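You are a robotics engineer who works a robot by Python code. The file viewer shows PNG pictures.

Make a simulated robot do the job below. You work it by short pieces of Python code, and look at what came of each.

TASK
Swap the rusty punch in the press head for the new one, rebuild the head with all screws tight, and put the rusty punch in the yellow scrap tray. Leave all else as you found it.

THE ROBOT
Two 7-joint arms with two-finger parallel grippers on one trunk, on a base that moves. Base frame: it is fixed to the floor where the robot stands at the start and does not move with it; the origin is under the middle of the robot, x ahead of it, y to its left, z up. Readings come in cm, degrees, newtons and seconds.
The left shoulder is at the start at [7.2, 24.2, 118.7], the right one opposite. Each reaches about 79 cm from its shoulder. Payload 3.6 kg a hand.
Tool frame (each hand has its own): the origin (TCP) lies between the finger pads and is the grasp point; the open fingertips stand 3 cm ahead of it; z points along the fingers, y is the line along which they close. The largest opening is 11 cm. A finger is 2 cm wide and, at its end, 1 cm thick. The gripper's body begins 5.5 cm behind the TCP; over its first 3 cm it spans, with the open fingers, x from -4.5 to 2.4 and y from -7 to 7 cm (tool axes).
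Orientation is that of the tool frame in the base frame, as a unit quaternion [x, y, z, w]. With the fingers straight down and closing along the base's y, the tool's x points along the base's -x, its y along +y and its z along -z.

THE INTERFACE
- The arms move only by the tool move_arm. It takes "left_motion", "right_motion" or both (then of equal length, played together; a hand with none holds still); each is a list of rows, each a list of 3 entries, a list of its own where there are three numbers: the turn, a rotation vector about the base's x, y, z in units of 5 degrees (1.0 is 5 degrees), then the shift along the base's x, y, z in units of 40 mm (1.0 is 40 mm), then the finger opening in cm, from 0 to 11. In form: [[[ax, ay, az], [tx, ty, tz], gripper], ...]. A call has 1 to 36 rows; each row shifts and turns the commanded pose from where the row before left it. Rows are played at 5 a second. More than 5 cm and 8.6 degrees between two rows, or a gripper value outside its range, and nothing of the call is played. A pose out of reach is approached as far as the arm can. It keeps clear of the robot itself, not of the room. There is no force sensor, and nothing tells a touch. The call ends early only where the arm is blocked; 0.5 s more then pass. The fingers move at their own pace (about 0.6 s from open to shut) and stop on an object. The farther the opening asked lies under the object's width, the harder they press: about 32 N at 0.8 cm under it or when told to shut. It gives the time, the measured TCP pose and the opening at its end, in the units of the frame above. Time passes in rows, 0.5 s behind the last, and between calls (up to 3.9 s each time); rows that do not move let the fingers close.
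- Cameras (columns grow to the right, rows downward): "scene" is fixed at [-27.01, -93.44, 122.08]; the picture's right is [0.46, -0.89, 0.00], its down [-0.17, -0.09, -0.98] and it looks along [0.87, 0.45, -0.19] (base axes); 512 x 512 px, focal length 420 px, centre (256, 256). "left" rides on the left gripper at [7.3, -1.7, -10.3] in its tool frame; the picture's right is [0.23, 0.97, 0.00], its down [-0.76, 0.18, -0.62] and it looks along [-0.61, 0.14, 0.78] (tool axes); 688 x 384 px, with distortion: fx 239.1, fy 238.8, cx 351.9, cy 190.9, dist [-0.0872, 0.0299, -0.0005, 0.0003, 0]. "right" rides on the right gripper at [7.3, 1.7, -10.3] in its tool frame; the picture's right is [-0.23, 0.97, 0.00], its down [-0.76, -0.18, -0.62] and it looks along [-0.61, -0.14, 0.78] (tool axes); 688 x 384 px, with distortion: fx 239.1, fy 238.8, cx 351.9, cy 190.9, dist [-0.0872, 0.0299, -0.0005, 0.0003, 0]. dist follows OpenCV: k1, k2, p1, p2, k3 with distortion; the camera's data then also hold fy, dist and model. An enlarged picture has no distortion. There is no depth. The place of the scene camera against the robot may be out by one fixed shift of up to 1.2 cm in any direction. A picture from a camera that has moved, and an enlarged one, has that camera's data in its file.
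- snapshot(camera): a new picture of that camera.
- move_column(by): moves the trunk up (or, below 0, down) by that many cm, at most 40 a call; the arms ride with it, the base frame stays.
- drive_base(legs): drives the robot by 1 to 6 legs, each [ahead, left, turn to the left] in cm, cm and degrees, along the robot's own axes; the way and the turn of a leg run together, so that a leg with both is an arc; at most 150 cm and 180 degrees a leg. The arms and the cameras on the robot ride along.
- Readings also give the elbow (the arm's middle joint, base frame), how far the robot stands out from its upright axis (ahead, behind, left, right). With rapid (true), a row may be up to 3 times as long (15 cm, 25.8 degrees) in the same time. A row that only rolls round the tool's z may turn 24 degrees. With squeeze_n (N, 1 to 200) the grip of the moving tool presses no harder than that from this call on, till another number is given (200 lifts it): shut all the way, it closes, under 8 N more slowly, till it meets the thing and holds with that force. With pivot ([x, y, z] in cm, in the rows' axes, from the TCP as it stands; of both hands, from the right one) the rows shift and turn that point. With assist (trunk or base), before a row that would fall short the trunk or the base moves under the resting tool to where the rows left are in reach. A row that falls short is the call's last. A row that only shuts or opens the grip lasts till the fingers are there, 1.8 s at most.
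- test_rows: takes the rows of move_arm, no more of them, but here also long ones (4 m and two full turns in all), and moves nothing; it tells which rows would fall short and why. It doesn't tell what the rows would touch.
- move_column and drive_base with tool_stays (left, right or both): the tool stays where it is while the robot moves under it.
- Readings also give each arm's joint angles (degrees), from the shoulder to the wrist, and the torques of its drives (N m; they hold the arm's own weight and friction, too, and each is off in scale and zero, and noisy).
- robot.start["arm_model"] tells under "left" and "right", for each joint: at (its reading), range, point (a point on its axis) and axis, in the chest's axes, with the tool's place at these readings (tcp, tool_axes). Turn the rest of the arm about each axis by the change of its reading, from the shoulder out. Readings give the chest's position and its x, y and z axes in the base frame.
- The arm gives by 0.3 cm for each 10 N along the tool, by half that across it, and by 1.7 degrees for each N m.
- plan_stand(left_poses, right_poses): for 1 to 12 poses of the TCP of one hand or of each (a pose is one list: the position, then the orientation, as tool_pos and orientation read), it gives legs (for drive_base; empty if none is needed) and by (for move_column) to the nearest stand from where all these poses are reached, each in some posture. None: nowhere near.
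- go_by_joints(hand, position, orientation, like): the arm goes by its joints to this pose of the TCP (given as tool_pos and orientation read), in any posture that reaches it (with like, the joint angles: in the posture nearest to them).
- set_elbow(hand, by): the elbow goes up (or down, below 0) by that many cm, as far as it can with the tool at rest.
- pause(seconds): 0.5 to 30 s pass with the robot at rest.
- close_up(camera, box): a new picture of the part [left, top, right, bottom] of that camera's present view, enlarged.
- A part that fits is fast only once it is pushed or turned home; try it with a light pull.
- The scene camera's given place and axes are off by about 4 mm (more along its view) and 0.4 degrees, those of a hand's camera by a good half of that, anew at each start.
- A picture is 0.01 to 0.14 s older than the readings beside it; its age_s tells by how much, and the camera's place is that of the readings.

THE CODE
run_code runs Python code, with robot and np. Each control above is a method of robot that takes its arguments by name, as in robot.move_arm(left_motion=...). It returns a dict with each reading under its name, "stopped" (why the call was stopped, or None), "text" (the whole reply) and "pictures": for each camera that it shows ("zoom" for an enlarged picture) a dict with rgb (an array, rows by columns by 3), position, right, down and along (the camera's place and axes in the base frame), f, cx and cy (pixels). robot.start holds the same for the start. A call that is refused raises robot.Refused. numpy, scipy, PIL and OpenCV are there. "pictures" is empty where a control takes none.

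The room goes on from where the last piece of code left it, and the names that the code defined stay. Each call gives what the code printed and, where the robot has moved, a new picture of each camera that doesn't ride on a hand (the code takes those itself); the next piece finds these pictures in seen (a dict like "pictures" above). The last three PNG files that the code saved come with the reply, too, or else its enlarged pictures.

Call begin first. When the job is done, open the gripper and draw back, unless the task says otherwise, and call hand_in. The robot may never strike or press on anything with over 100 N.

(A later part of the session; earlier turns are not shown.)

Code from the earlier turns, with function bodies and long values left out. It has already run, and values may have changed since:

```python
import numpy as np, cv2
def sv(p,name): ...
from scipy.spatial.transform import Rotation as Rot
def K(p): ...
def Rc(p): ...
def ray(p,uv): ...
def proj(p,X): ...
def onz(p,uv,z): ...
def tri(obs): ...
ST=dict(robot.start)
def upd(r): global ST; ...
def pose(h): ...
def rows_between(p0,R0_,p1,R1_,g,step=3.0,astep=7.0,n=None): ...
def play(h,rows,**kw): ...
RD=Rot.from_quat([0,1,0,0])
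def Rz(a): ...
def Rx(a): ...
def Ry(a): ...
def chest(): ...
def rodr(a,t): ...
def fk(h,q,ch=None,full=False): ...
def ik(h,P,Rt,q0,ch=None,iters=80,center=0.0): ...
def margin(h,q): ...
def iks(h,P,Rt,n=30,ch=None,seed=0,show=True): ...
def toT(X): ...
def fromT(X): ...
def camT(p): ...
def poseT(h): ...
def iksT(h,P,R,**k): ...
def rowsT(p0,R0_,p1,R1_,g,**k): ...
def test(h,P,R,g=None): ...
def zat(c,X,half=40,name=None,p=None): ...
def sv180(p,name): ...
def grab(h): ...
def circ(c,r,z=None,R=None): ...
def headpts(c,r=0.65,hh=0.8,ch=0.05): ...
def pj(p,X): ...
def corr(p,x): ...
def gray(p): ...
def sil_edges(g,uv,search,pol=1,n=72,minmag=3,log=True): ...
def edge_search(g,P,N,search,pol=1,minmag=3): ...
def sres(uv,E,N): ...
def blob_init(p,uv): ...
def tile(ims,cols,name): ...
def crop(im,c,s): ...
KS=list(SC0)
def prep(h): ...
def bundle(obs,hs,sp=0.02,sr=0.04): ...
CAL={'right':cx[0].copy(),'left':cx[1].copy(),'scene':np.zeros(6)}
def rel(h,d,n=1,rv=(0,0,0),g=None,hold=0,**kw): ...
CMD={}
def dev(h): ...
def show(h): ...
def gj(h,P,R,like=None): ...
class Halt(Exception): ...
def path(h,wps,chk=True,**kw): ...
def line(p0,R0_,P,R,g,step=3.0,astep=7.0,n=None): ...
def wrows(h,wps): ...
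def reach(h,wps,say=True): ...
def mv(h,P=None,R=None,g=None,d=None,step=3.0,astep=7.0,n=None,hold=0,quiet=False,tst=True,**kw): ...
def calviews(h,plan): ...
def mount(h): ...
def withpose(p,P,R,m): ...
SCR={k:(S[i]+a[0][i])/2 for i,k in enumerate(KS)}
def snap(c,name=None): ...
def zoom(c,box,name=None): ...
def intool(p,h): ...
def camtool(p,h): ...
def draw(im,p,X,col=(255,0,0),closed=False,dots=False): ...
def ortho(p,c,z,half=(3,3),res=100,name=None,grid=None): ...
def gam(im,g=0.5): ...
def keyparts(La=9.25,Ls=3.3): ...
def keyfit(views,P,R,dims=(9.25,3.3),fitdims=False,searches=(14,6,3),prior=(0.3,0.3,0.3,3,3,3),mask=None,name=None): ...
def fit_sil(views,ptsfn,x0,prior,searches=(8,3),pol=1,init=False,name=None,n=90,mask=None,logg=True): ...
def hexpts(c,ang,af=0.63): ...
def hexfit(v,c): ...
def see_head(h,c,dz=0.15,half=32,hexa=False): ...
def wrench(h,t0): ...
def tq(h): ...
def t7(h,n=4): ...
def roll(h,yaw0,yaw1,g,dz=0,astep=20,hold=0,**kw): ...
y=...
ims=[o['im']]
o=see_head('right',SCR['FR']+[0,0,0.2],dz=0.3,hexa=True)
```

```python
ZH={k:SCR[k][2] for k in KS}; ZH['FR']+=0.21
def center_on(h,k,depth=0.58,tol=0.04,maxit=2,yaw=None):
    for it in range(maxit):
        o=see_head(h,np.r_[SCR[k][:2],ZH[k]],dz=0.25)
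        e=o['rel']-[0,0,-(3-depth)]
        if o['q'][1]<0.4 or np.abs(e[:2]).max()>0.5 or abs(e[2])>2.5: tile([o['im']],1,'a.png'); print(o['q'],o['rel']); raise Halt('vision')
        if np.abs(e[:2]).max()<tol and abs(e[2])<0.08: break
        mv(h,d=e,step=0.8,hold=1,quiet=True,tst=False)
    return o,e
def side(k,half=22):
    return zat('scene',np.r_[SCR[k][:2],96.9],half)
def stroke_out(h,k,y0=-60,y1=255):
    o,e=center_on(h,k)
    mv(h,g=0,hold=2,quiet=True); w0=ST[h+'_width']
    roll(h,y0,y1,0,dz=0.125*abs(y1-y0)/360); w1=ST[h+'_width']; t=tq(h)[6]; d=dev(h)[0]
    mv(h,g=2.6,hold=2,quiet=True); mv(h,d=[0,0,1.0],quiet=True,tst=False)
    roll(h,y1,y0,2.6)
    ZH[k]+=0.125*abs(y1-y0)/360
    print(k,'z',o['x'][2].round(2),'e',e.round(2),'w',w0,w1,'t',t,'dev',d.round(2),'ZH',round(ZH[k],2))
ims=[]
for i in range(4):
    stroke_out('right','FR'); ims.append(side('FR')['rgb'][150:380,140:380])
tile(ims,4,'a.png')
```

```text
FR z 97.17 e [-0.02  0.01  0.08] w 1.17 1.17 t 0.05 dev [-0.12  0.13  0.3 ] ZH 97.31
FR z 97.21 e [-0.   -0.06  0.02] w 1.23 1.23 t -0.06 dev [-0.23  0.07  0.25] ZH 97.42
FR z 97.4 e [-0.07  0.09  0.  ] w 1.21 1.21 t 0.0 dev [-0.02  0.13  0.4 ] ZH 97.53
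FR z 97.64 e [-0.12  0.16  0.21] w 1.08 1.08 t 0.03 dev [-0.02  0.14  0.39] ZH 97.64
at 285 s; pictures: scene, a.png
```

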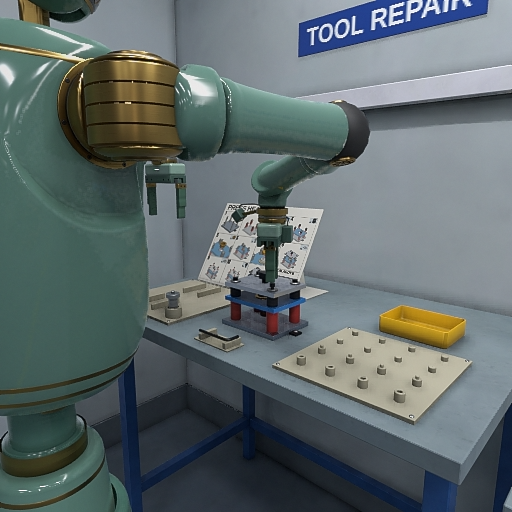

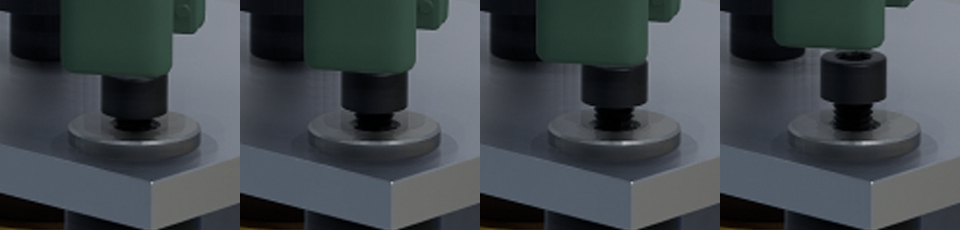

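```python
def anchor(h,n=3,amp=0.4,say=True):
    """average readings (TCP + camera) over a few small up/down moves in free air and shift CMD"""
    es=[];rs=[]
    for i in range(n):
        for s_ in (1,-1):
            mv(h,d=[0,0,amp*s_],quiet=True,tst=False); e,er=dev(h); P,R=camtool(snap(h),h)
            es+= [e,P-CMD[h][0]]; rs+=[er,(R*CMD[h][1].inv()).as_rotvec(degrees=True)]
    e=np.mean(es,0); er=np.mean(rs,0)
    if say: print('anchor',h,e.round(2),er.round(2),'sd',np.std(es,0).round(2))
    CMD[h]=(CMD[h][0]+e,Rot.from_rotvec(er,degrees=True)*CMD[h][1])
def inside(uvh,E,m=0):
    hull=cv2.convexHull(uvh.astype(np.float32))
    return np.array([cv2.pointPolygonTest(hull,(float(a),float(b)),True)>-m for a,b in E],bool)
def see_head(h,c,dz=0.08,half=32,hexa=False):
    c=np.array(c,float); V=snap(h); z=zat(h,c-[0,0,0.3],half,None,V)
    def mask(vi,v,j,E,N):
        if c[2]<97.1: return np.ones(len(E),bool)
        up=pj(v,c)[0]-pj(v,c-[0,0,0.8])[0]; up/=np.linalg.norm(up)
        return N@up>-0.75
    x,q,ims=fit_sil([z],lambda x:headpts(x,0.647,0.796),c,[0.5,0.5,dz*0.5],init=True,mask=mask)
    P,R=camtool(z,h); out=dict(x=x,q=q,im=ims[0],z=z,rel=x-P,P=P,R=R)
    if hexa:
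        a_,af,cc=hexfit(z,x); out.update(ang=a_,af=af,hc=cc); draw(out['im'],z,hexpts(cc,a_,af),(0,255,0),True)
    return out
anchor('right'); mv('right',R=Rz(-60)*RD); anchor('right'); 
print(ST['chest position'])
ims=[]
for i in range(4):
    o=see_head('right',np.r_[SCR['FR'][:2],ZH['FR']]); print(o['q'],o['x'].round(2),o['rel'].round(2),(o['P']-CMD['right'][0]).round(2)); ims.append(o['im'])
    mv('right',d=[0,0,0.4*(-1)**i],quiet=True)
tile(ims,2,'a.png')
```

```text
anchor right [-0.21  0.25  0.36] [ 0.07 -0.12 -0.16] sd [0.08 0.06 0.08]
right cmd [ 68.62 -37.92 101.24] rpy [  0.   0. -60.] dev [-0.05  0.06  0.  ] [ 0.1 -0.1 -0.2] w 2.55 q [94, 17, -105, 84, 117, -89, 154]
anchor right [-0.   -0.05  0.06] [-0.11  0.2   0.27] sd [0.08 0.09 0.05]
[13.58, -36.51, 128.79]
(70, 0.91) [ 68.71 -38.13  97.58] [ 0.03 -0.14 -3.74] [ 0.07 -0.02  0.02]
(69, 0.94) [ 68.68 -38.19  97.59] [-0.02 -0.16 -4.09] [ 0.08 -0.06 -0.02]
(69, 0.93) [ 68.69 -38.07  97.59] [-0.05 -0.11 -3.69] [ 0.12  0.01 -0.02]
(70, 0.91) [ 68.62 -38.07  97.61] [-0.01 -0.22 -4.08] [ 0.01  0.12 -0.01]
at 294 s; pictures: scene, a.png
```

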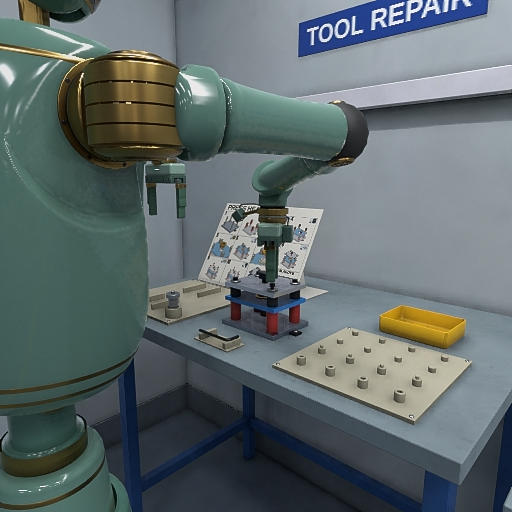

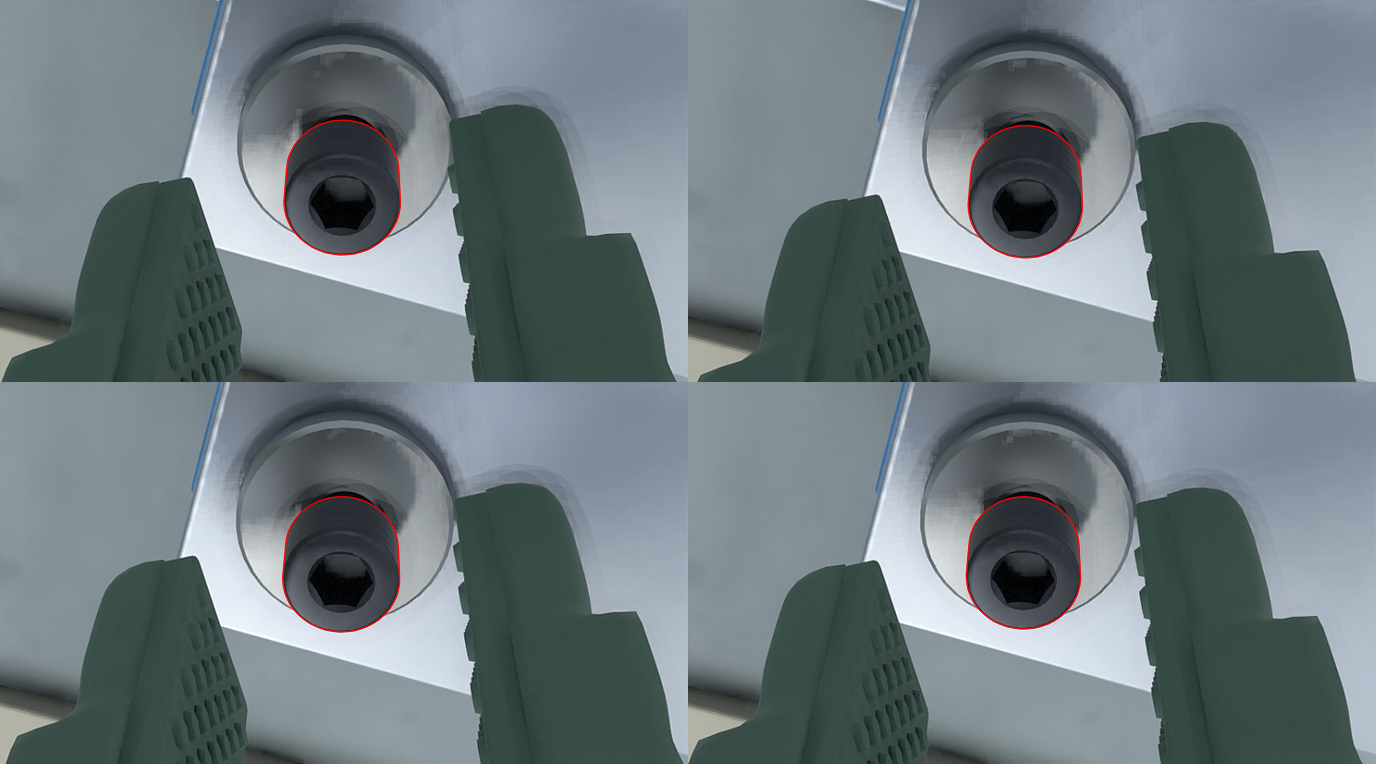

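```python
S1=snap('scene'); vs=[zat('scene',SCR[k],22,None,S1) for k in ('FL','BR')]
sr=np.array(S1['right'])
offs=[]
for k,v in zip(('FL','BR'),vs):
    x,q,im=fit_sil([v],lambda x:headpts(SCR[k]+sr*x[0]+[0,0,x[1]],0.647,0.796),[0,0],[1,1],init=True); print(k,x,q); offs.append(x)
SOFF=np.mean(offs,0)
S1['position']
CAL['scene']=np.r_[Rc(S1).T@(-(sr*SOFF[0]+[0,0,SOFF[1]])),0,0,0]
def side_z(k,z0):
    v=side(k)
    def mask(vi,v,j,E,N): return (N[:,1]<0.9)|(np.abs(E[:,0]-E[:,0].mean())>0.42*v['f']/np.linalg.norm(SCR[k]-v['position']))
    x,q,im=fit_sil([v],lambda x:headpts(np.r_[SCR[k][:2],0]+sr*x[0]+[0,0,x[1]],0.647,0.796),[0,z0],[.1,.3],searches=(7,3),mask=mask)
    return x[1],q,crop(im[0],pj(v,np.r_[SCR[k][:2],97])[0],100)
print(side_z('FL',97)[:2],side_z('FR',97.6)[:2])
def stroke_out(h,k,y0=-60,y1=255):
    o,e=center_on(h,k)
    mv(h,g=0,hold=2,quiet=True); w0=ST[h+'_width']
    roll(h,y0,y1,0,dz=0.125*abs(y1-y0)/360); w1=ST[h+'_width']; t=tq(h)[6]; d=dev(h)[0]
    mv(h,g=2.6,hold=2,quiet=True); mv(h,d=[0,0,1.4],quiet=True,tst=False)
    roll(h,y1,y0,2.6)
    ZH[k]+=0.125*abs(y1-y0)/360
    print(k,'z',o['x'][2].round(2),'e',e.round(2),'w',w0,w1,'t',t,'dev',d.round(2),'ZH',round(ZH[k],2))
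ims=[]; ZH['FR']=97.61; last=side_z('FR',97.6)[0]
for i in range(6):
    stroke_out('right','FR'); z,q,im=side_z('FR',ZH['FR']-0.05); ims.append(im); print('side',round(z,3),q)
    if z-last<0.05: break
    last=z
tile(ims,6,'a.png')
```

```text
FL [0.44731882 0.1981524 ] (89, 0.39)
BR [0.37534027 0.17583421] (90, 0.4)
(np.float64(96.97664616860976), (72, 0.42)) (np.float64(97.66360729528814), (71, 0.37))
FR z 97.68 e [0.08 0.04 0.05] w 1.19 1.19 t 0.09 dev [ 0.05 -0.13 -0.13] ZH 97.72
side 97.722 (72, 0.46)
FR z 97.5 e [-0.08  0.02 -0.03] w 1.22 1.22 t 0.02 dev [ 0.09 -0.08  0.19] ZH 97.83
side 97.728 (72, 0.49)
at 316 s; pictures: scene, a.png
```

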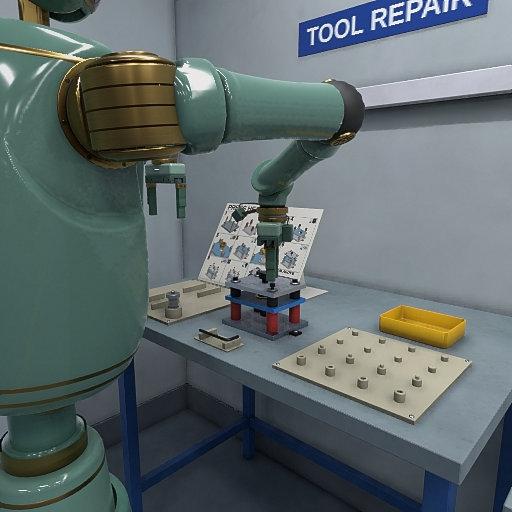

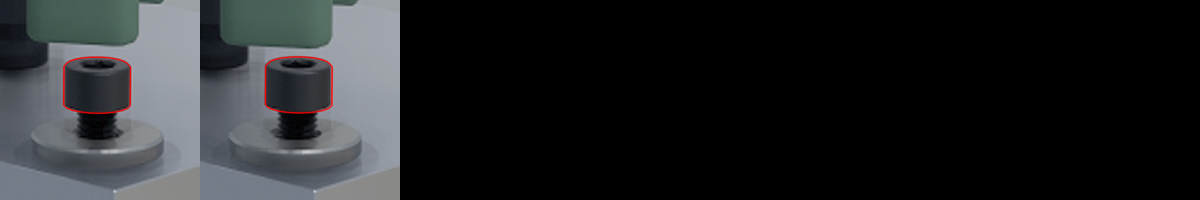

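```python
mv('right',d=[0,0,3],quiet=True)
mv('right',[64,-58,102],RD,g=11,hold=1)
PV=[snap('right')]; PZ=[zoom('right',[190,0,520,184])]
mv('right',[58,-64,100],RD,hold=1)
PV.append(snap('right')); PZ.append(zoom('right',[190,0,520,184]))
mv('right',[66,-62,108],Rz(50)*RD,hold=1)
PV.append(snap('right')); PZ.append(zoom('right',[150,0,560,229]))
tile([p['rgb'] for p in PV],2,'a.png')
tile([ortho(p,[70,-63],86.9,(16,16),22,grid=2) for p in PV],2,'b.png')
```

```text
right cmd [ 64. -58. 102.] rpy [0. 0. 0.] dev [ 0.27 -0.12  0.18] [-0.1 -0.  -0.1] w 11.01 q [98, 52, -108, 107, 113, -89, 81]
right cmd [ 58. -64. 100.] rpy [0. 0. 0.] dev [ 0.2  -0.13 -0.08] [-0.1 -0.  -0.1] w 11.01 q [95, 68, -110, 118, 106, -87, 77]
right cmd [ 66. -62. 108.] rpy [ 0.  0. 50.] dev [0.11 0.06 0.09] [ 0.   0.2 -0. ] w 11.01 q [100, 57, -101, 103, 123, -101, 27]
at 323 s; pictures: scene, a.png, b.png
```

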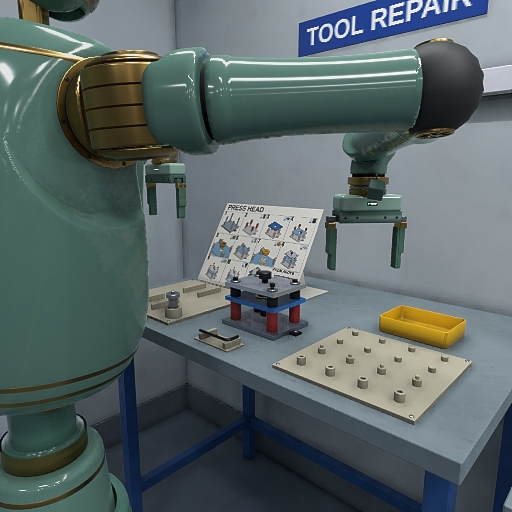

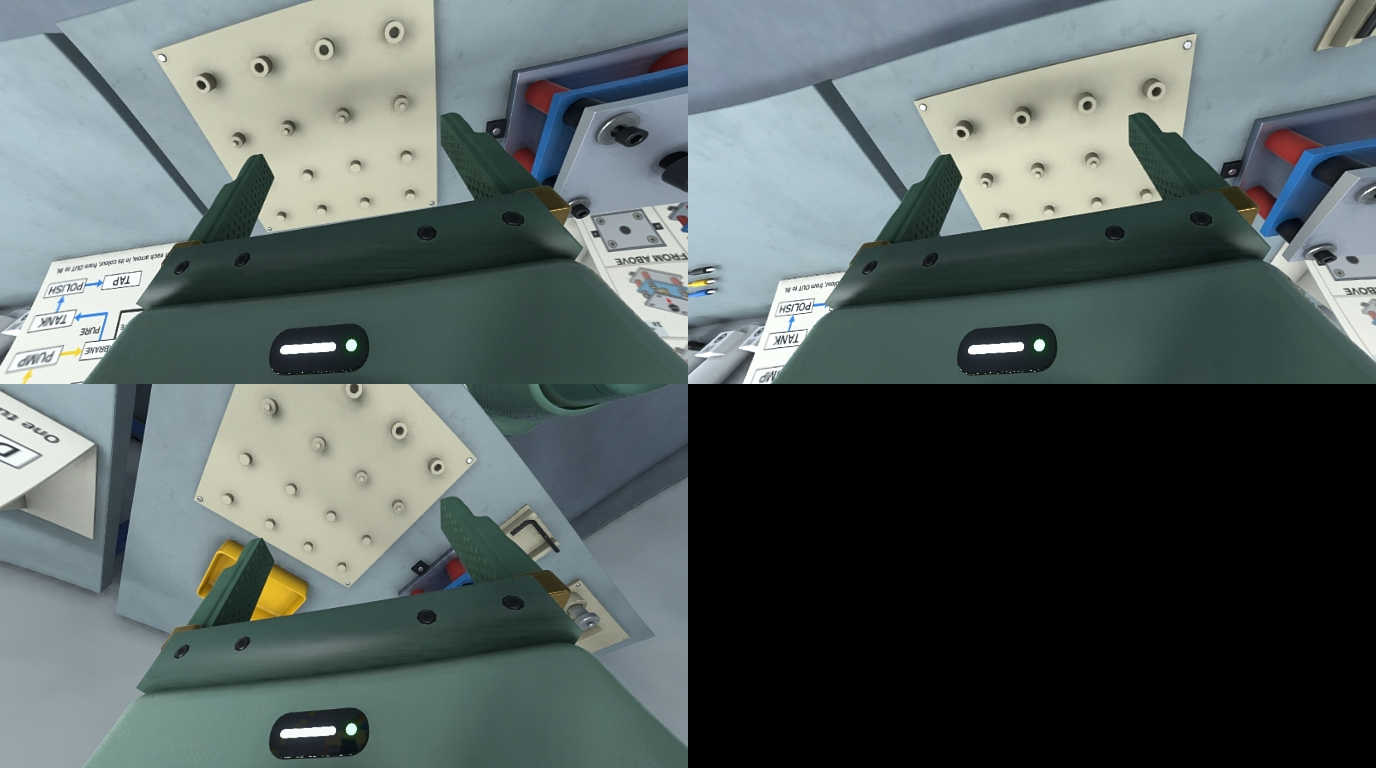

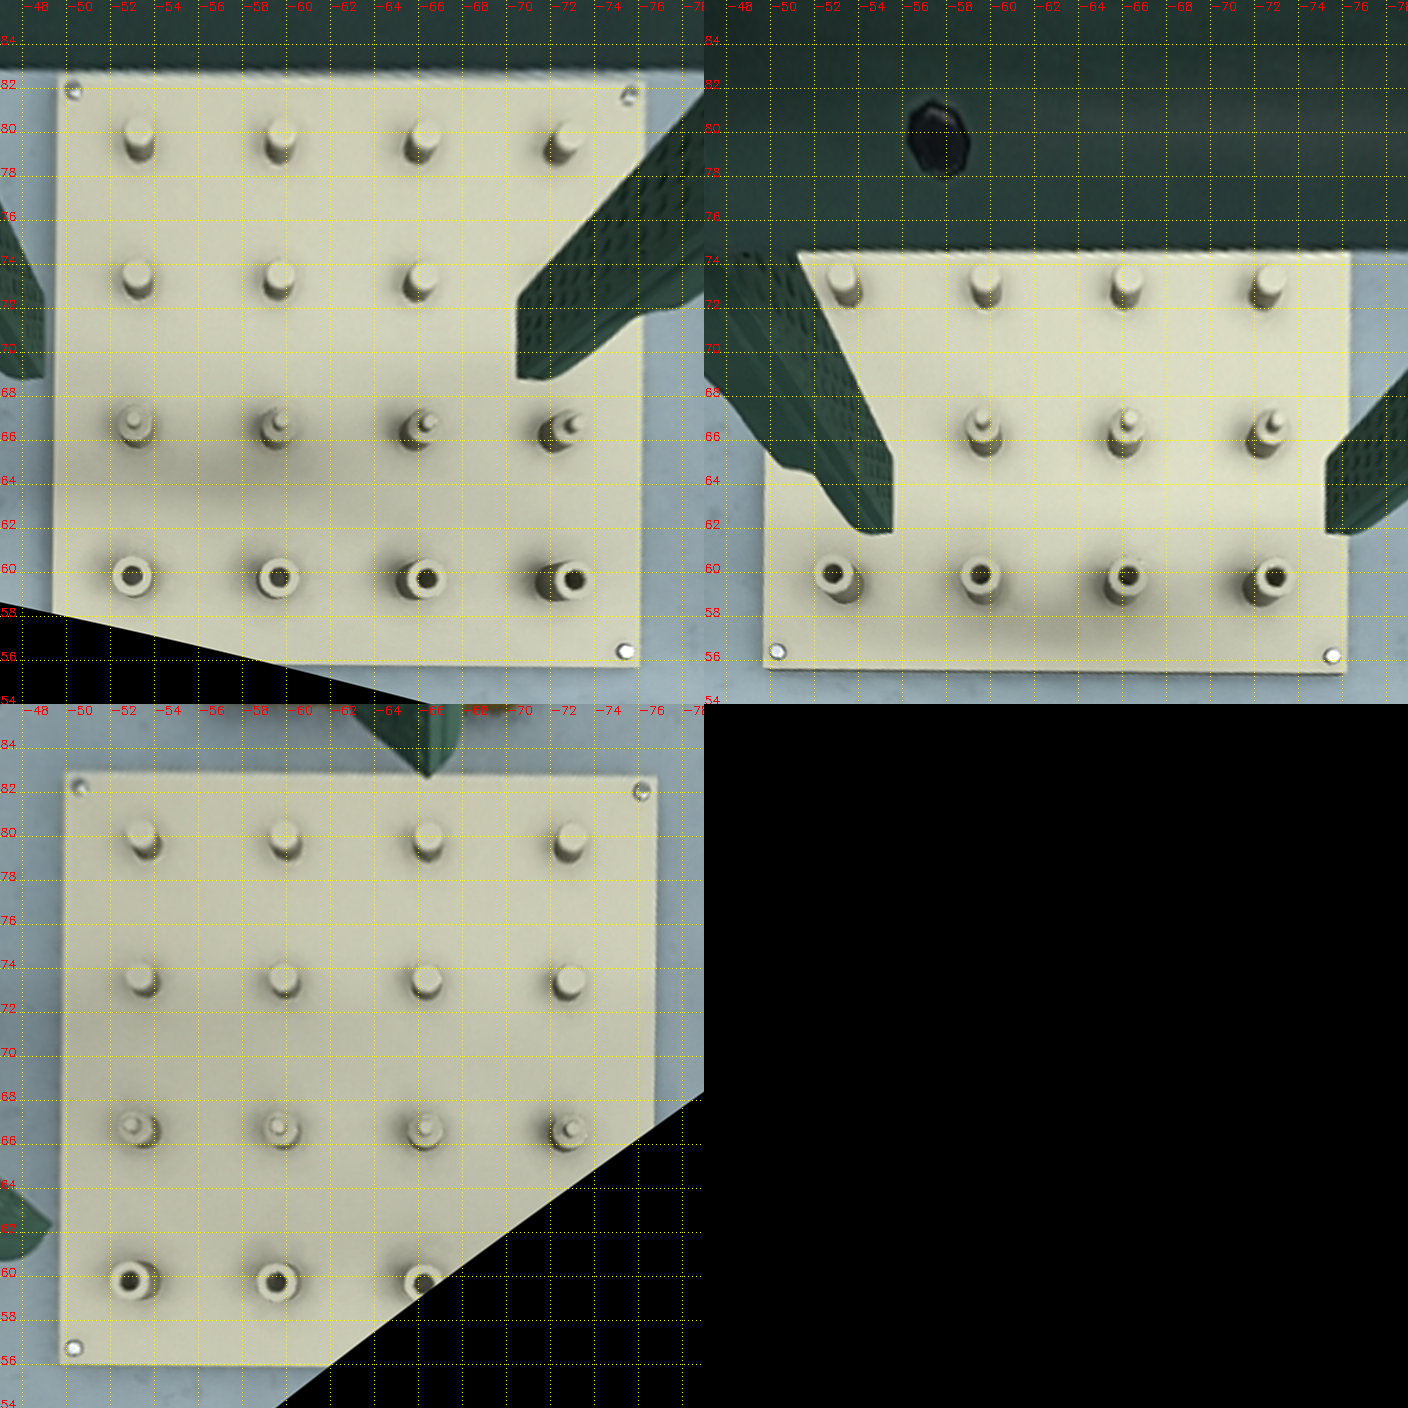

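```python
HOLD=[]
for v_ in (-53.05,-59.65,-66.25,-72.85):
    c=np.array([59.75,v_,87.25])
    vs=[p for p in PZ if (lambda uv:20<uv[0]<668 and 20<uv[1]<360)(pj(p,c)[0])]
    x,q,im=fit_sil(vs,lambda x:circ(x[:3],x[3]),np.r_[c,0.48],[.4,.4,.4,.1],searches=(6,3),init=False); print(len(vs),x.round(2),q); HOLD.append(x[:3])
a1=zat('scene',[63,-56,86.5],30); im=a1['rgb'].copy()
for hh in HOLD[:2]: draw(im,a1,circ(hh,0.9),closed=True)
mv('right',[61,-56,95],RD,hold=1); z1=zat('right',[63,-56,87],60)
mv('right',[61,-56,95],Rz(70)*RD,hold=1); z2=zat('right',[63,-56,87],60)
tile([im,z1['rgb'],z2['rgb']],2,'a.png')
```

```text
3 [ 59.79 -53.04  87.35   0.43] (270, 1.0)
3 [ 59.73 -59.62  87.35   0.43] (270, 1.0)
2 [ 59.66 -66.19  87.37   0.42] (180, 1.0)
2 [ 59.59 -72.71  87.46   0.41] (180, 1.0)
right cmd [ 61. -56.  95.] rpy [0. 0. 0.] dev [ 0.05 -0.   -0.06] [-0.2 -0.  -0.3] w 11.01 q [89, 50, -111, 109, 100, -80, 86]
right cmd [ 61. -56.  95.] rpy [ 0.  0. 70.] dev [ 0.11 -0.09  0.13] [-0.2  0.2 -0. ] w 11.01 q [85, 51, -106, 109, 100, -84, 16]
at 327 s; pictures: scene, a.png
```

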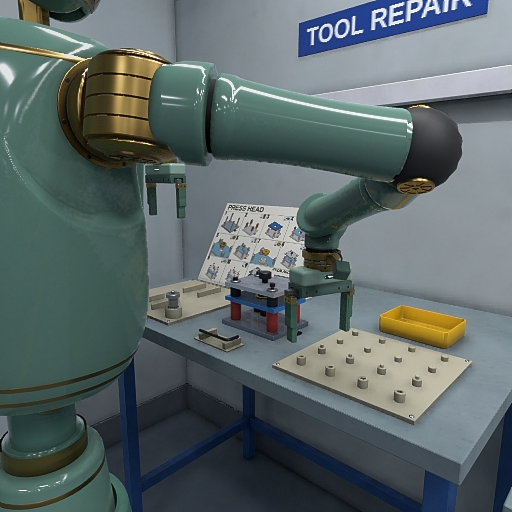

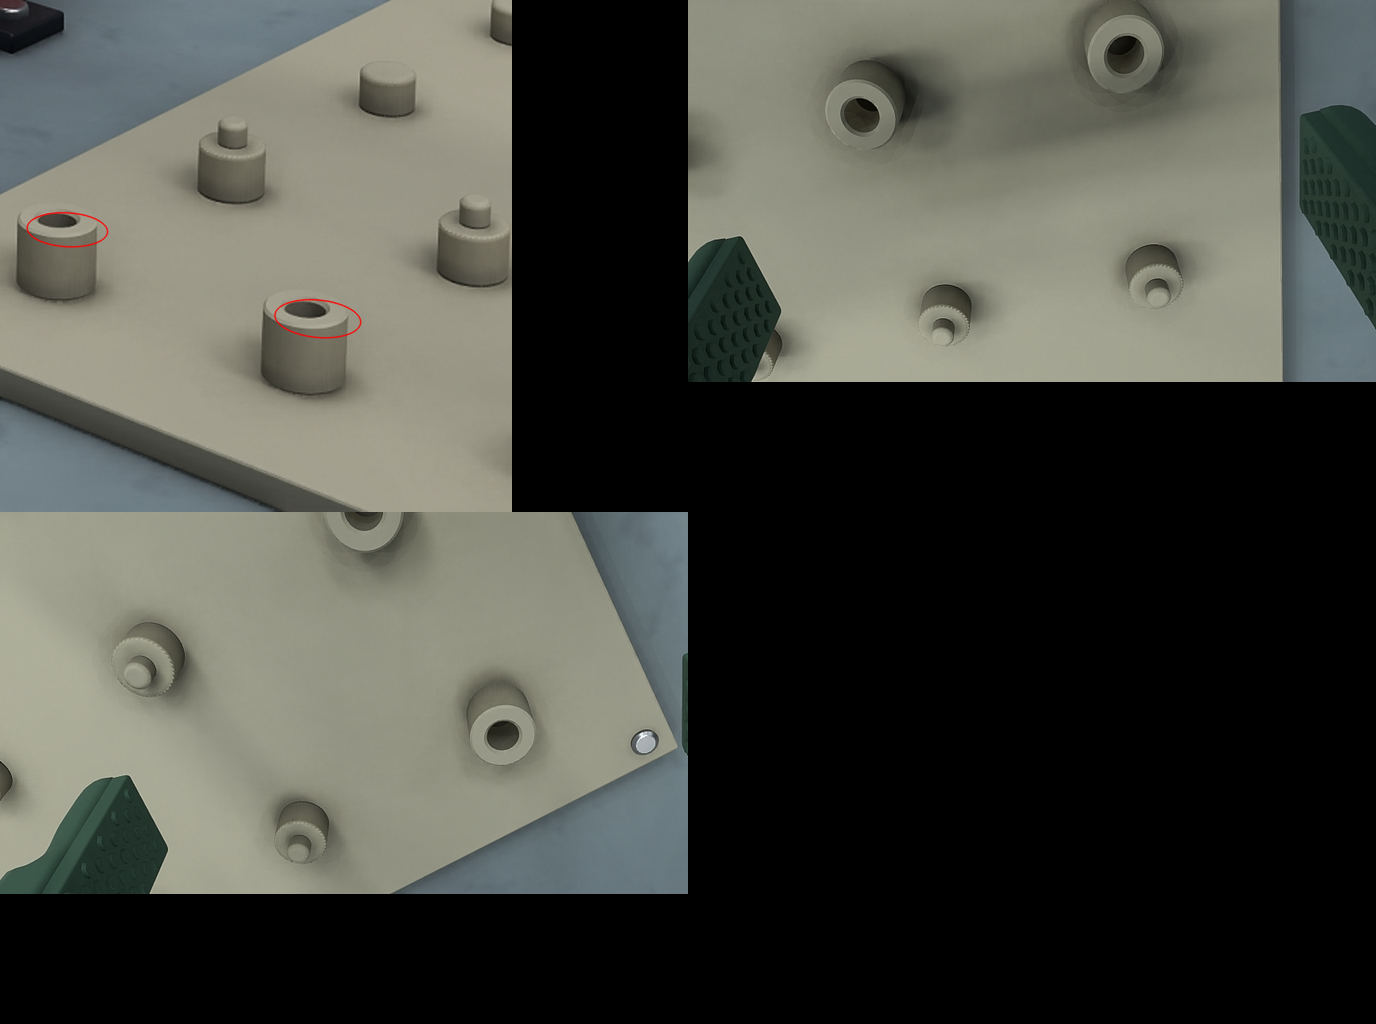

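```python
mv('right',[63,-52,104],RD,g=2.6,quiet=True); mv('right',[*SCR['FR'][:2],104],RD,quiet=True); ZH['FR']=97.7
mv('right',[*SCR['FR'][:2],101.4],RD,hold=1)
o,e=center_on('right','FR',depth=0.62,maxit=3); print(o['x'].round(2),o['rel'].round(2),e.round(2))
mv('right',g=0,hold=3); t0=tq('right'); ims=[side('FR')['rgb'][100:380,140:380]]
mv('right',d=[0,0,0.3],hold=1); print(wrench('right',t0)); ims.append(side('FR')['rgb'][100:380,140:380])
tile(ims,2,'a.png'); zat('right',np.r_[SCR['FR'][:2],97],32,'b.png')
```

```text
right cmd [ 68.74 -38.11 101.4 ] rpy [0. 0. 0.] dev [ 0.15 -0.24 -0.01] [-0.1  0.1 -0.1] w 2.62 q [96, 17, -108, 84, 119, -87, 92]
[ 68.75 -38.16  97.57] [-0.04 -0.04 -2.38] [-0.04 -0.04  0.  ]
right cmd [ 68.62 -38.02  99.93] rpy [0. 0. 0.] dev [ 0.09 -0.15 -0.03] [-0.1  0.1 -0.1] w 1.15 q [94, 16, -109, 83, 118, -85, 91]
right cmd [ 68.62 -38.02 100.23] rpy [0. 0. 0.] dev [ 0.15 -0.08  0.01] [-0.1  0.1 -0.1] w 1.15 q [95, 16, -108, 83, 118, -86, 91]
[ 0.7  -0.1   1.9   0.15  0.17  0.09]
at 334 s; pictures: scene, a.png, b.png
```

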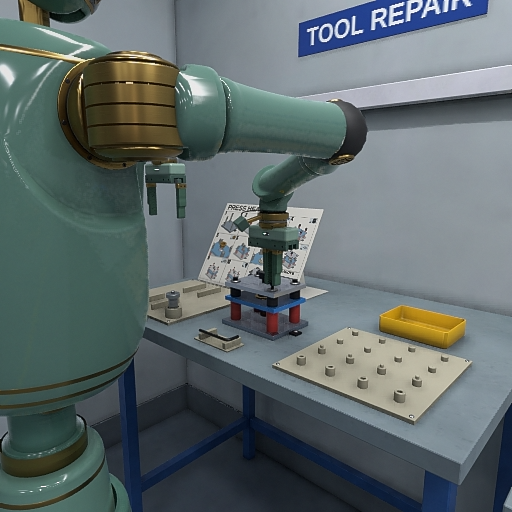

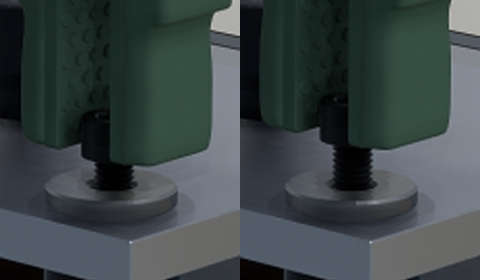

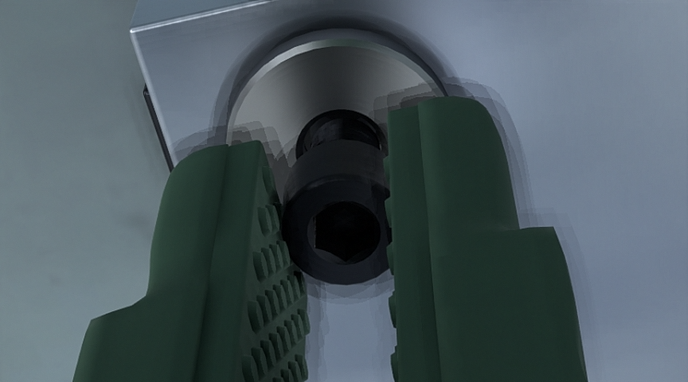

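```python
mv('right',d=[0,0,2.5],step=0.3,hold=1)
a1=zat('scene',np.r_[SCR['FR'][:2],98.0],26); z1=zat('right',np.r_[SCR['FR'][:2],98],32)
tile([a1['rgb'],gam(z1['rgb'],0.7)],2,'a.png')
```

```text
right cmd [ 68.62 -38.02 102.73] rpy [0. 0. 0.] dev [0.1  0.06 0.09] [-0.2  0.1 -0.1] w 1.15 q [98, 17, -108, 84, 121, -88, 92]
at 337 s; pictures: scene, a.png
```

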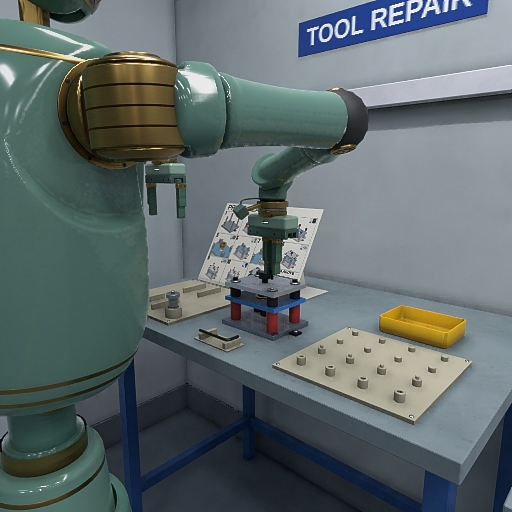

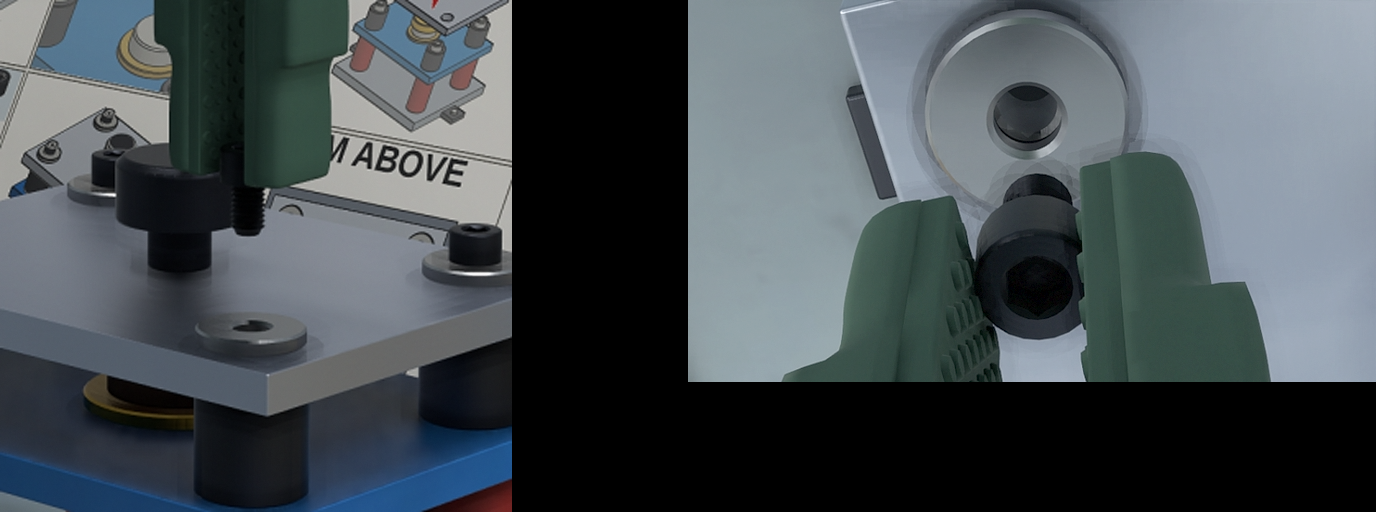

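```python
def screw_model(top,R=None):
    top=np.array(top,float); R=R or Rot.identity()
    hd=np.vstack([circ([0,0,0],0.6),circ([0,0,-0.05],0.647),circ([0,0,-0.796],0.647)])
    sh=np.vstack([circ([0,0,-0.8],0.395),circ([0,0,-1.9],0.395),circ([0,0,-2.0],0.31)])
    return [R.apply(hd)+top,R.apply(sh)+top]
def hull(im,p,X,col=(255,0,0)):
    cv2.polylines(im,[(cv2.convexHull(pj(p,X).astype(np.float32))*16).round().astype(np.int32)],True,col,1,cv2.LINE_AA,4); return im
def notfinger(v,E,N,d=5):
    Q=(E+N*d).round().astype(int); Q[:,0]=Q[:,0].clip(0,v['rgb'].shape[1]-1); Q[:,1]=Q[:,1].clip(0,v['rgb'].shape[0]-1)
    c=cv2.blur(v['rgb'],(5,5))[Q[:,1],Q[:,0]].astype(float)
    return ~((c[:,1]>1.22*c[:,0])&(c[:,1]>1.05*c[:,2]))
def held_screw(h,z,depth=0.62):
    """screw's head top and tip in the tool frame, from the hand camera"""
    t=dict(z); t.pop('_R'); t=intool(t,h)
    def mdl(x): return screw_model([x[0],x[1],3-depth+x[2]],Ry(x[3])*Rx(x[4])*Rx(180))
    def mask(vi,v,j,E,N):
        ok=notfinger(v,E,N); other=pj(v,mdl(np.zeros(5))[1-j])
        return ok&~inside(other,E,4)
    x,q,ims=fit_sil([t],mdl,np.zeros(5),[.15,.03,.05,3,0.7],searches=(10,5,3),mask=mask)
    R=Ry(x[3])*Rx(x[4]); top=np.array([x[0],x[1],3-depth+x[2]])
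    return top,top+R.apply([0,0,2.0]),x,q,ims[0]
def see_hole(h,c,r,half=32,aim=None,dz=0.04,pol=1,searches=(22,6,3),maskfn=None):
    c=np.array(c,float); V=snap(h); z=zat(h,c if aim is None else aim,half,None,V)
    x,q,ims=fit_sil([z],lambda x:circ(x,r),c,[.4,.4,dz],searches=searches,pol=pol,mask=maskfn)
    P,R=camtool(z,h); return dict(x=x,q=q,im=ims[0],z=z,rel=x-P,P=P,R=R)
mv('right',d=[0,0,1.5],quiet=True)
H=HOLD[0]; mv('right',[H[0],H[1],104.2],RD,step=2.5,quiet=True); mv('right',[H[0],H[1],94.0],RD,step=2,hold=1)
o=see_hole('right',H,0.43,aim=H+[0,0,1.6]); print(o['q'],o['x'].round(2),o['rel'].round(2))
top,tip,x,q,im=held_screw('right',o['z']); print(top.round(2),tip.round(2),x.round(2),q)
tile([o['im'],im],2,'a.png')
```

```text
right cmd [ 59.79 -53.04  94.  ] rpy [0. 0. 0.] dev [ 0.17 -0.06  0.01] [-0.   0.1 -0.1] w 1.15 q [90, 45, -115, 111, 98, -77, 91]
(90, 1.0) [ 59.7  -53.02  87.37] [-0.12  0.   -6.66]
[ 0.02 -0.02  2.38] [-0.02 -0.03  4.37] [ 0.02 -0.02 -0.   -1.12  0.26] (60, 1.0)
at 341 s; pictures: scene, a.png
```

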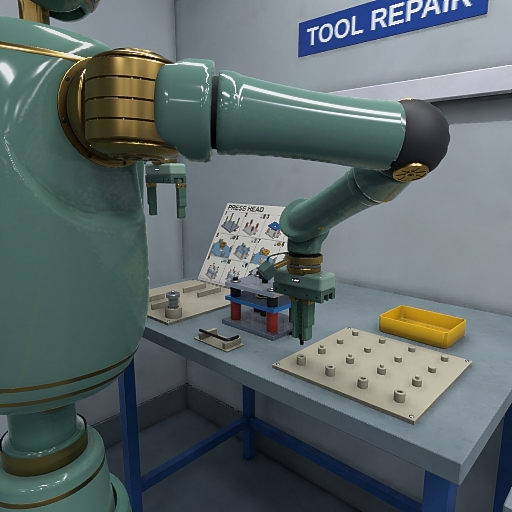

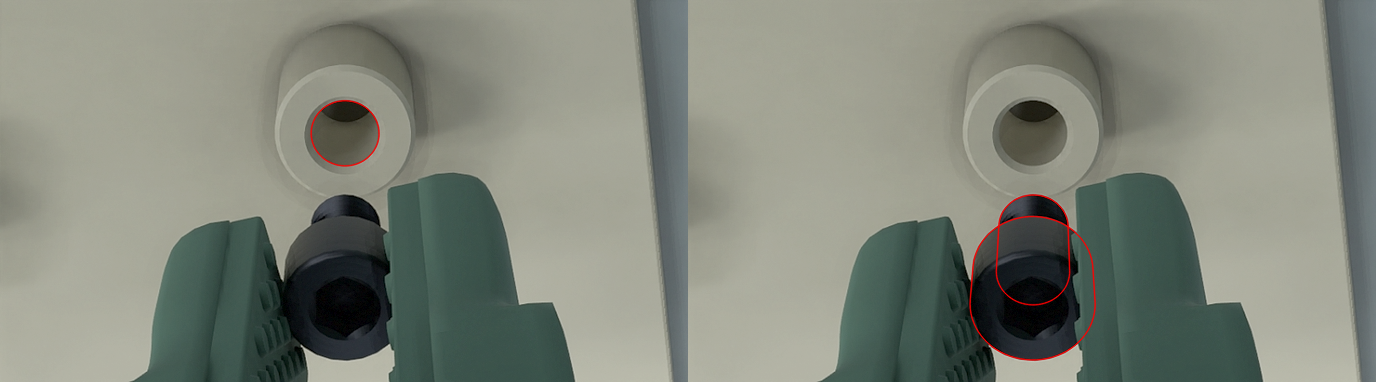

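```python
def align_hole(h,H,r,tip,tol=0.035,maxit=3,**kw):
    for it in range(maxit):
        o=see_hole(h,H,r,**kw); e=o['rel']-CMD[h][1].apply(tip)
        if o['q'][1]<0.55 or np.abs(e[:2]).max()>0.6: tile([o['im']],1,'a.png'); print(o['q'],e); raise Halt('vision')
        print(' align',o['q'],e.round(3))
        if np.hypot(*e[:2])<tol: break
        if it<maxit-1 or np.hypot(*e[:2])>0.06: mv(h,d=[e[0],e[1],0],hold=1,quiet=True,tst=False)
    return o,e
o,e=align_hole('right',H,0.43,tip,aim=H+[0,0,1.6]); t0=tq('right')
mv('right',d=[0,0,e[2]-0.35],step=0.4,hold=1); print(wrench('right',t0)); ims=[zat('scene',H+[0,0,0.8],22)['rgb']]
mv('right',d=[0,0,-0.7],step=0.3,hold=1); print(wrench('right',t0)); ims.append(zat('scene',H+[0,0,0.8],22)['rgb'])
tile(ims,2,'a.png')
```

```text
align (90, 1.0) [-0.132  0.029 -2.281]
 align (90, 1.0) [-0.016  0.012 -2.317]
right cmd [ 59.65 -53.01  91.33] rpy [0. 0. 0.] dev [ 0.01 -0.05  0.13] [-0.1 -0.  -0.1] w 1.15 q [86, 44, -115, 108, 94, -74, 90]
[-3.1  -0.2   0.6   0.02 -0.71 -0.07]
right cmd [ 59.65 -53.01  90.63] rpy [0. 0. 0.] dev [0.1  0.02 0.14] [ 0.1 -0.1 -0.1] w 1.15 q [85, 44, -115, 108, 93, -74, 90]
[-4.   -1.2   0.2   0.46 -0.55  0.01]
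at 344 s; pictures: scene, a.png
```

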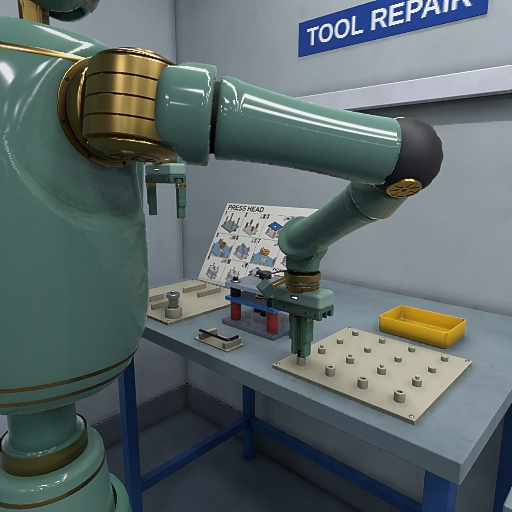

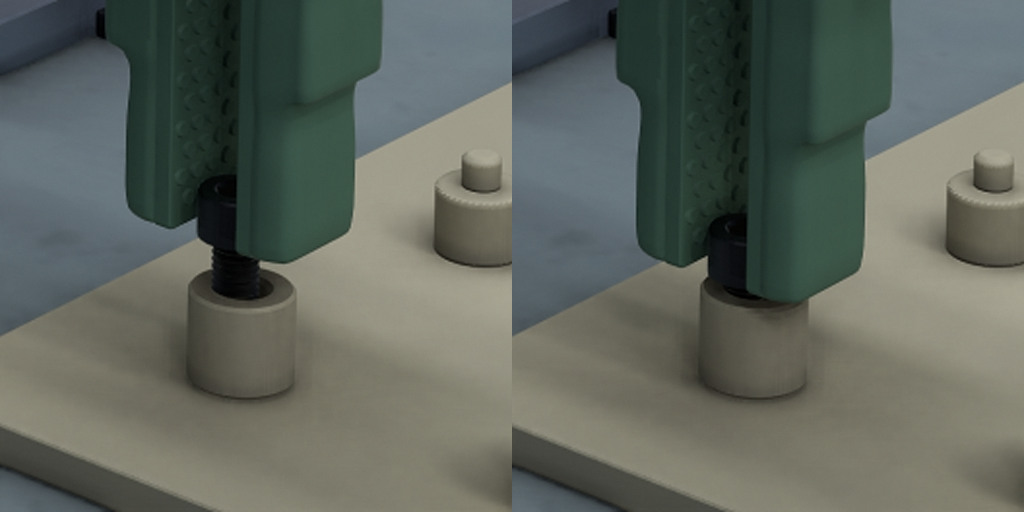

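```python
mv('right',d=[0,0,-0.08],quiet=True); mv('right',g=2.6,hold=2,quiet=True); mv('right',d=[0,0,3],step=1,quiet=True)
im1=zat('scene',H+[0,0,0.8],22)['rgb']
mv('right',d=[0,0,12],quiet=True); mv('right',[64,-46,106])
def rebase(fn):
    b0=np.array(ST['robot x, y, heading']); r=upd(fn()); print(r['text'].split('clock')[0],ST['robot x, y, heading'],ST['stands out'],toT(ST['chest position']))
    for h in ('left','right'):
        CMD[h]=poseT(h); anchor(h); mv(h,R=RD,quiet=True)
rebase(lambda:robot.drive_base(legs=[[4,5,0]]))
mv('right',[72,-32,106],RD,hold=1)
for k in ('FL','BR','BL'):
    o=see_head('right',SCR[k]); print(k,o['q'],(o['x']-SCR[k]).round(2))
tile([im1,snap('right')['rgb']],2,'a.png')
```

```text
right cmd [ 64. -46. 106.] rpy [0. 0. 0.] dev [0.13 0.02 0.05] [-0.1  0.2 -0.1] w 2.57 q [104, 34, -109, 105, 120, -89, 96]
 [16.24, -32.1, -14.6] [49.6, 30.3, 53.9, 46.4] [ 26.37977316 -26.87295235 128.86      ]
anchor left [ 0.15 -0.03 -0.03] [ 0.02 -0.01  0.03] sd [0.09 0.08 0.04]
anchor right [-0.06 -0.09 -0.01] [-0.02 -0.06 -0.01] sd [0.08 0.07 0.06]
right cmd [ 72. -32. 106.] rpy [0. 0. 0.] dev [ 0.08  0.13 -0.  ] [ 0.1  0.1 -0. ] w 2.57 q [101, 16, -107, 87, 124, -90, 95]
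FL (90, 0.98) [ 0.01 -0.04 -0.07]
BR (28, 0.79) [ 0.03 -0.38  0.  ]
BL (90, 0.93) [ 0.01 -0.05 -0.05]
at 359 s; pictures: scene, a.png
```

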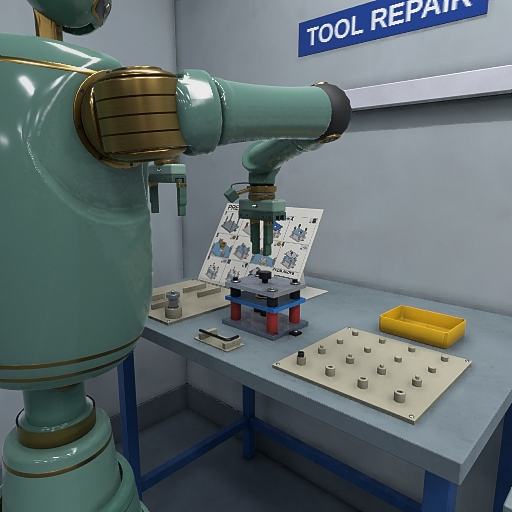

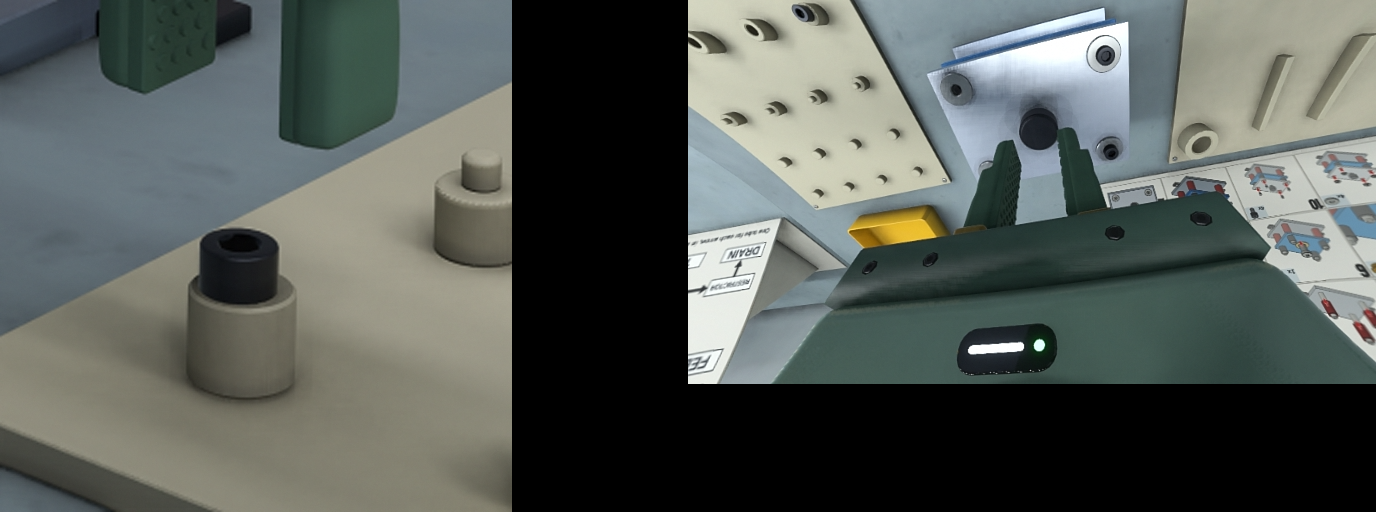

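```python
def goto_screw(h,k,yaw=-60,g=2.6):
    p=CMD[h][0]
    if p[2]<103.9: mv(h,[p[0],p[1],104],quiet=True)
    mv(h,[*SCR[k][:2],104],Rz(yaw)*RD,g=g,quiet=True)
    mv(h,[*SCR[k][:2],ZH[k]+3.8],hold=1,quiet=True)
goto_screw('right','BR'); show('right')
p=CMD['right'][0]-[0,0,1.4]
print(reach('right',[(p,Rz(a_)*RD,2.6) for a_ in range(-60,256,15)]))
o=see_head('right',SCR['BR'],hexa=True); print(o['q'],o['ang']); ims=[o['im']]
z0=side_z('BR',97)[0]
stroke_out('right','BR'); z,q,im=side_z('BR',ZH['BR']); print(z0,z,q)
o=see_head('right',np.r_[SCR['BR'][:2],ZH['BR']],hexa=True); print(o['q'],o['ang']); tile(ims+[o['im'],im],2,'a.png')
```

```text
right cmd [ 77.12 -38.18 100.78] rpy [  0.   0. -60.] dev [-0.13 -0.09  0.19] [ 0.1  0.1 -0.1] w 2.57 q [100, 18, -117, 75, 125, -79, 136]
True
(86, 0.66) 20.27972087286993
BR z 97.05 e [-0.06 -0.06  0.01] w 1.07 1.07 t -0.02 dev [-0.03  0.02  0.05] ZH 97.09
97.0799697820796 97.18712420870409 (72, 0.53)
(76, 0.63) 16.410933777076778
at 373 s; pictures: scene, a.png
```

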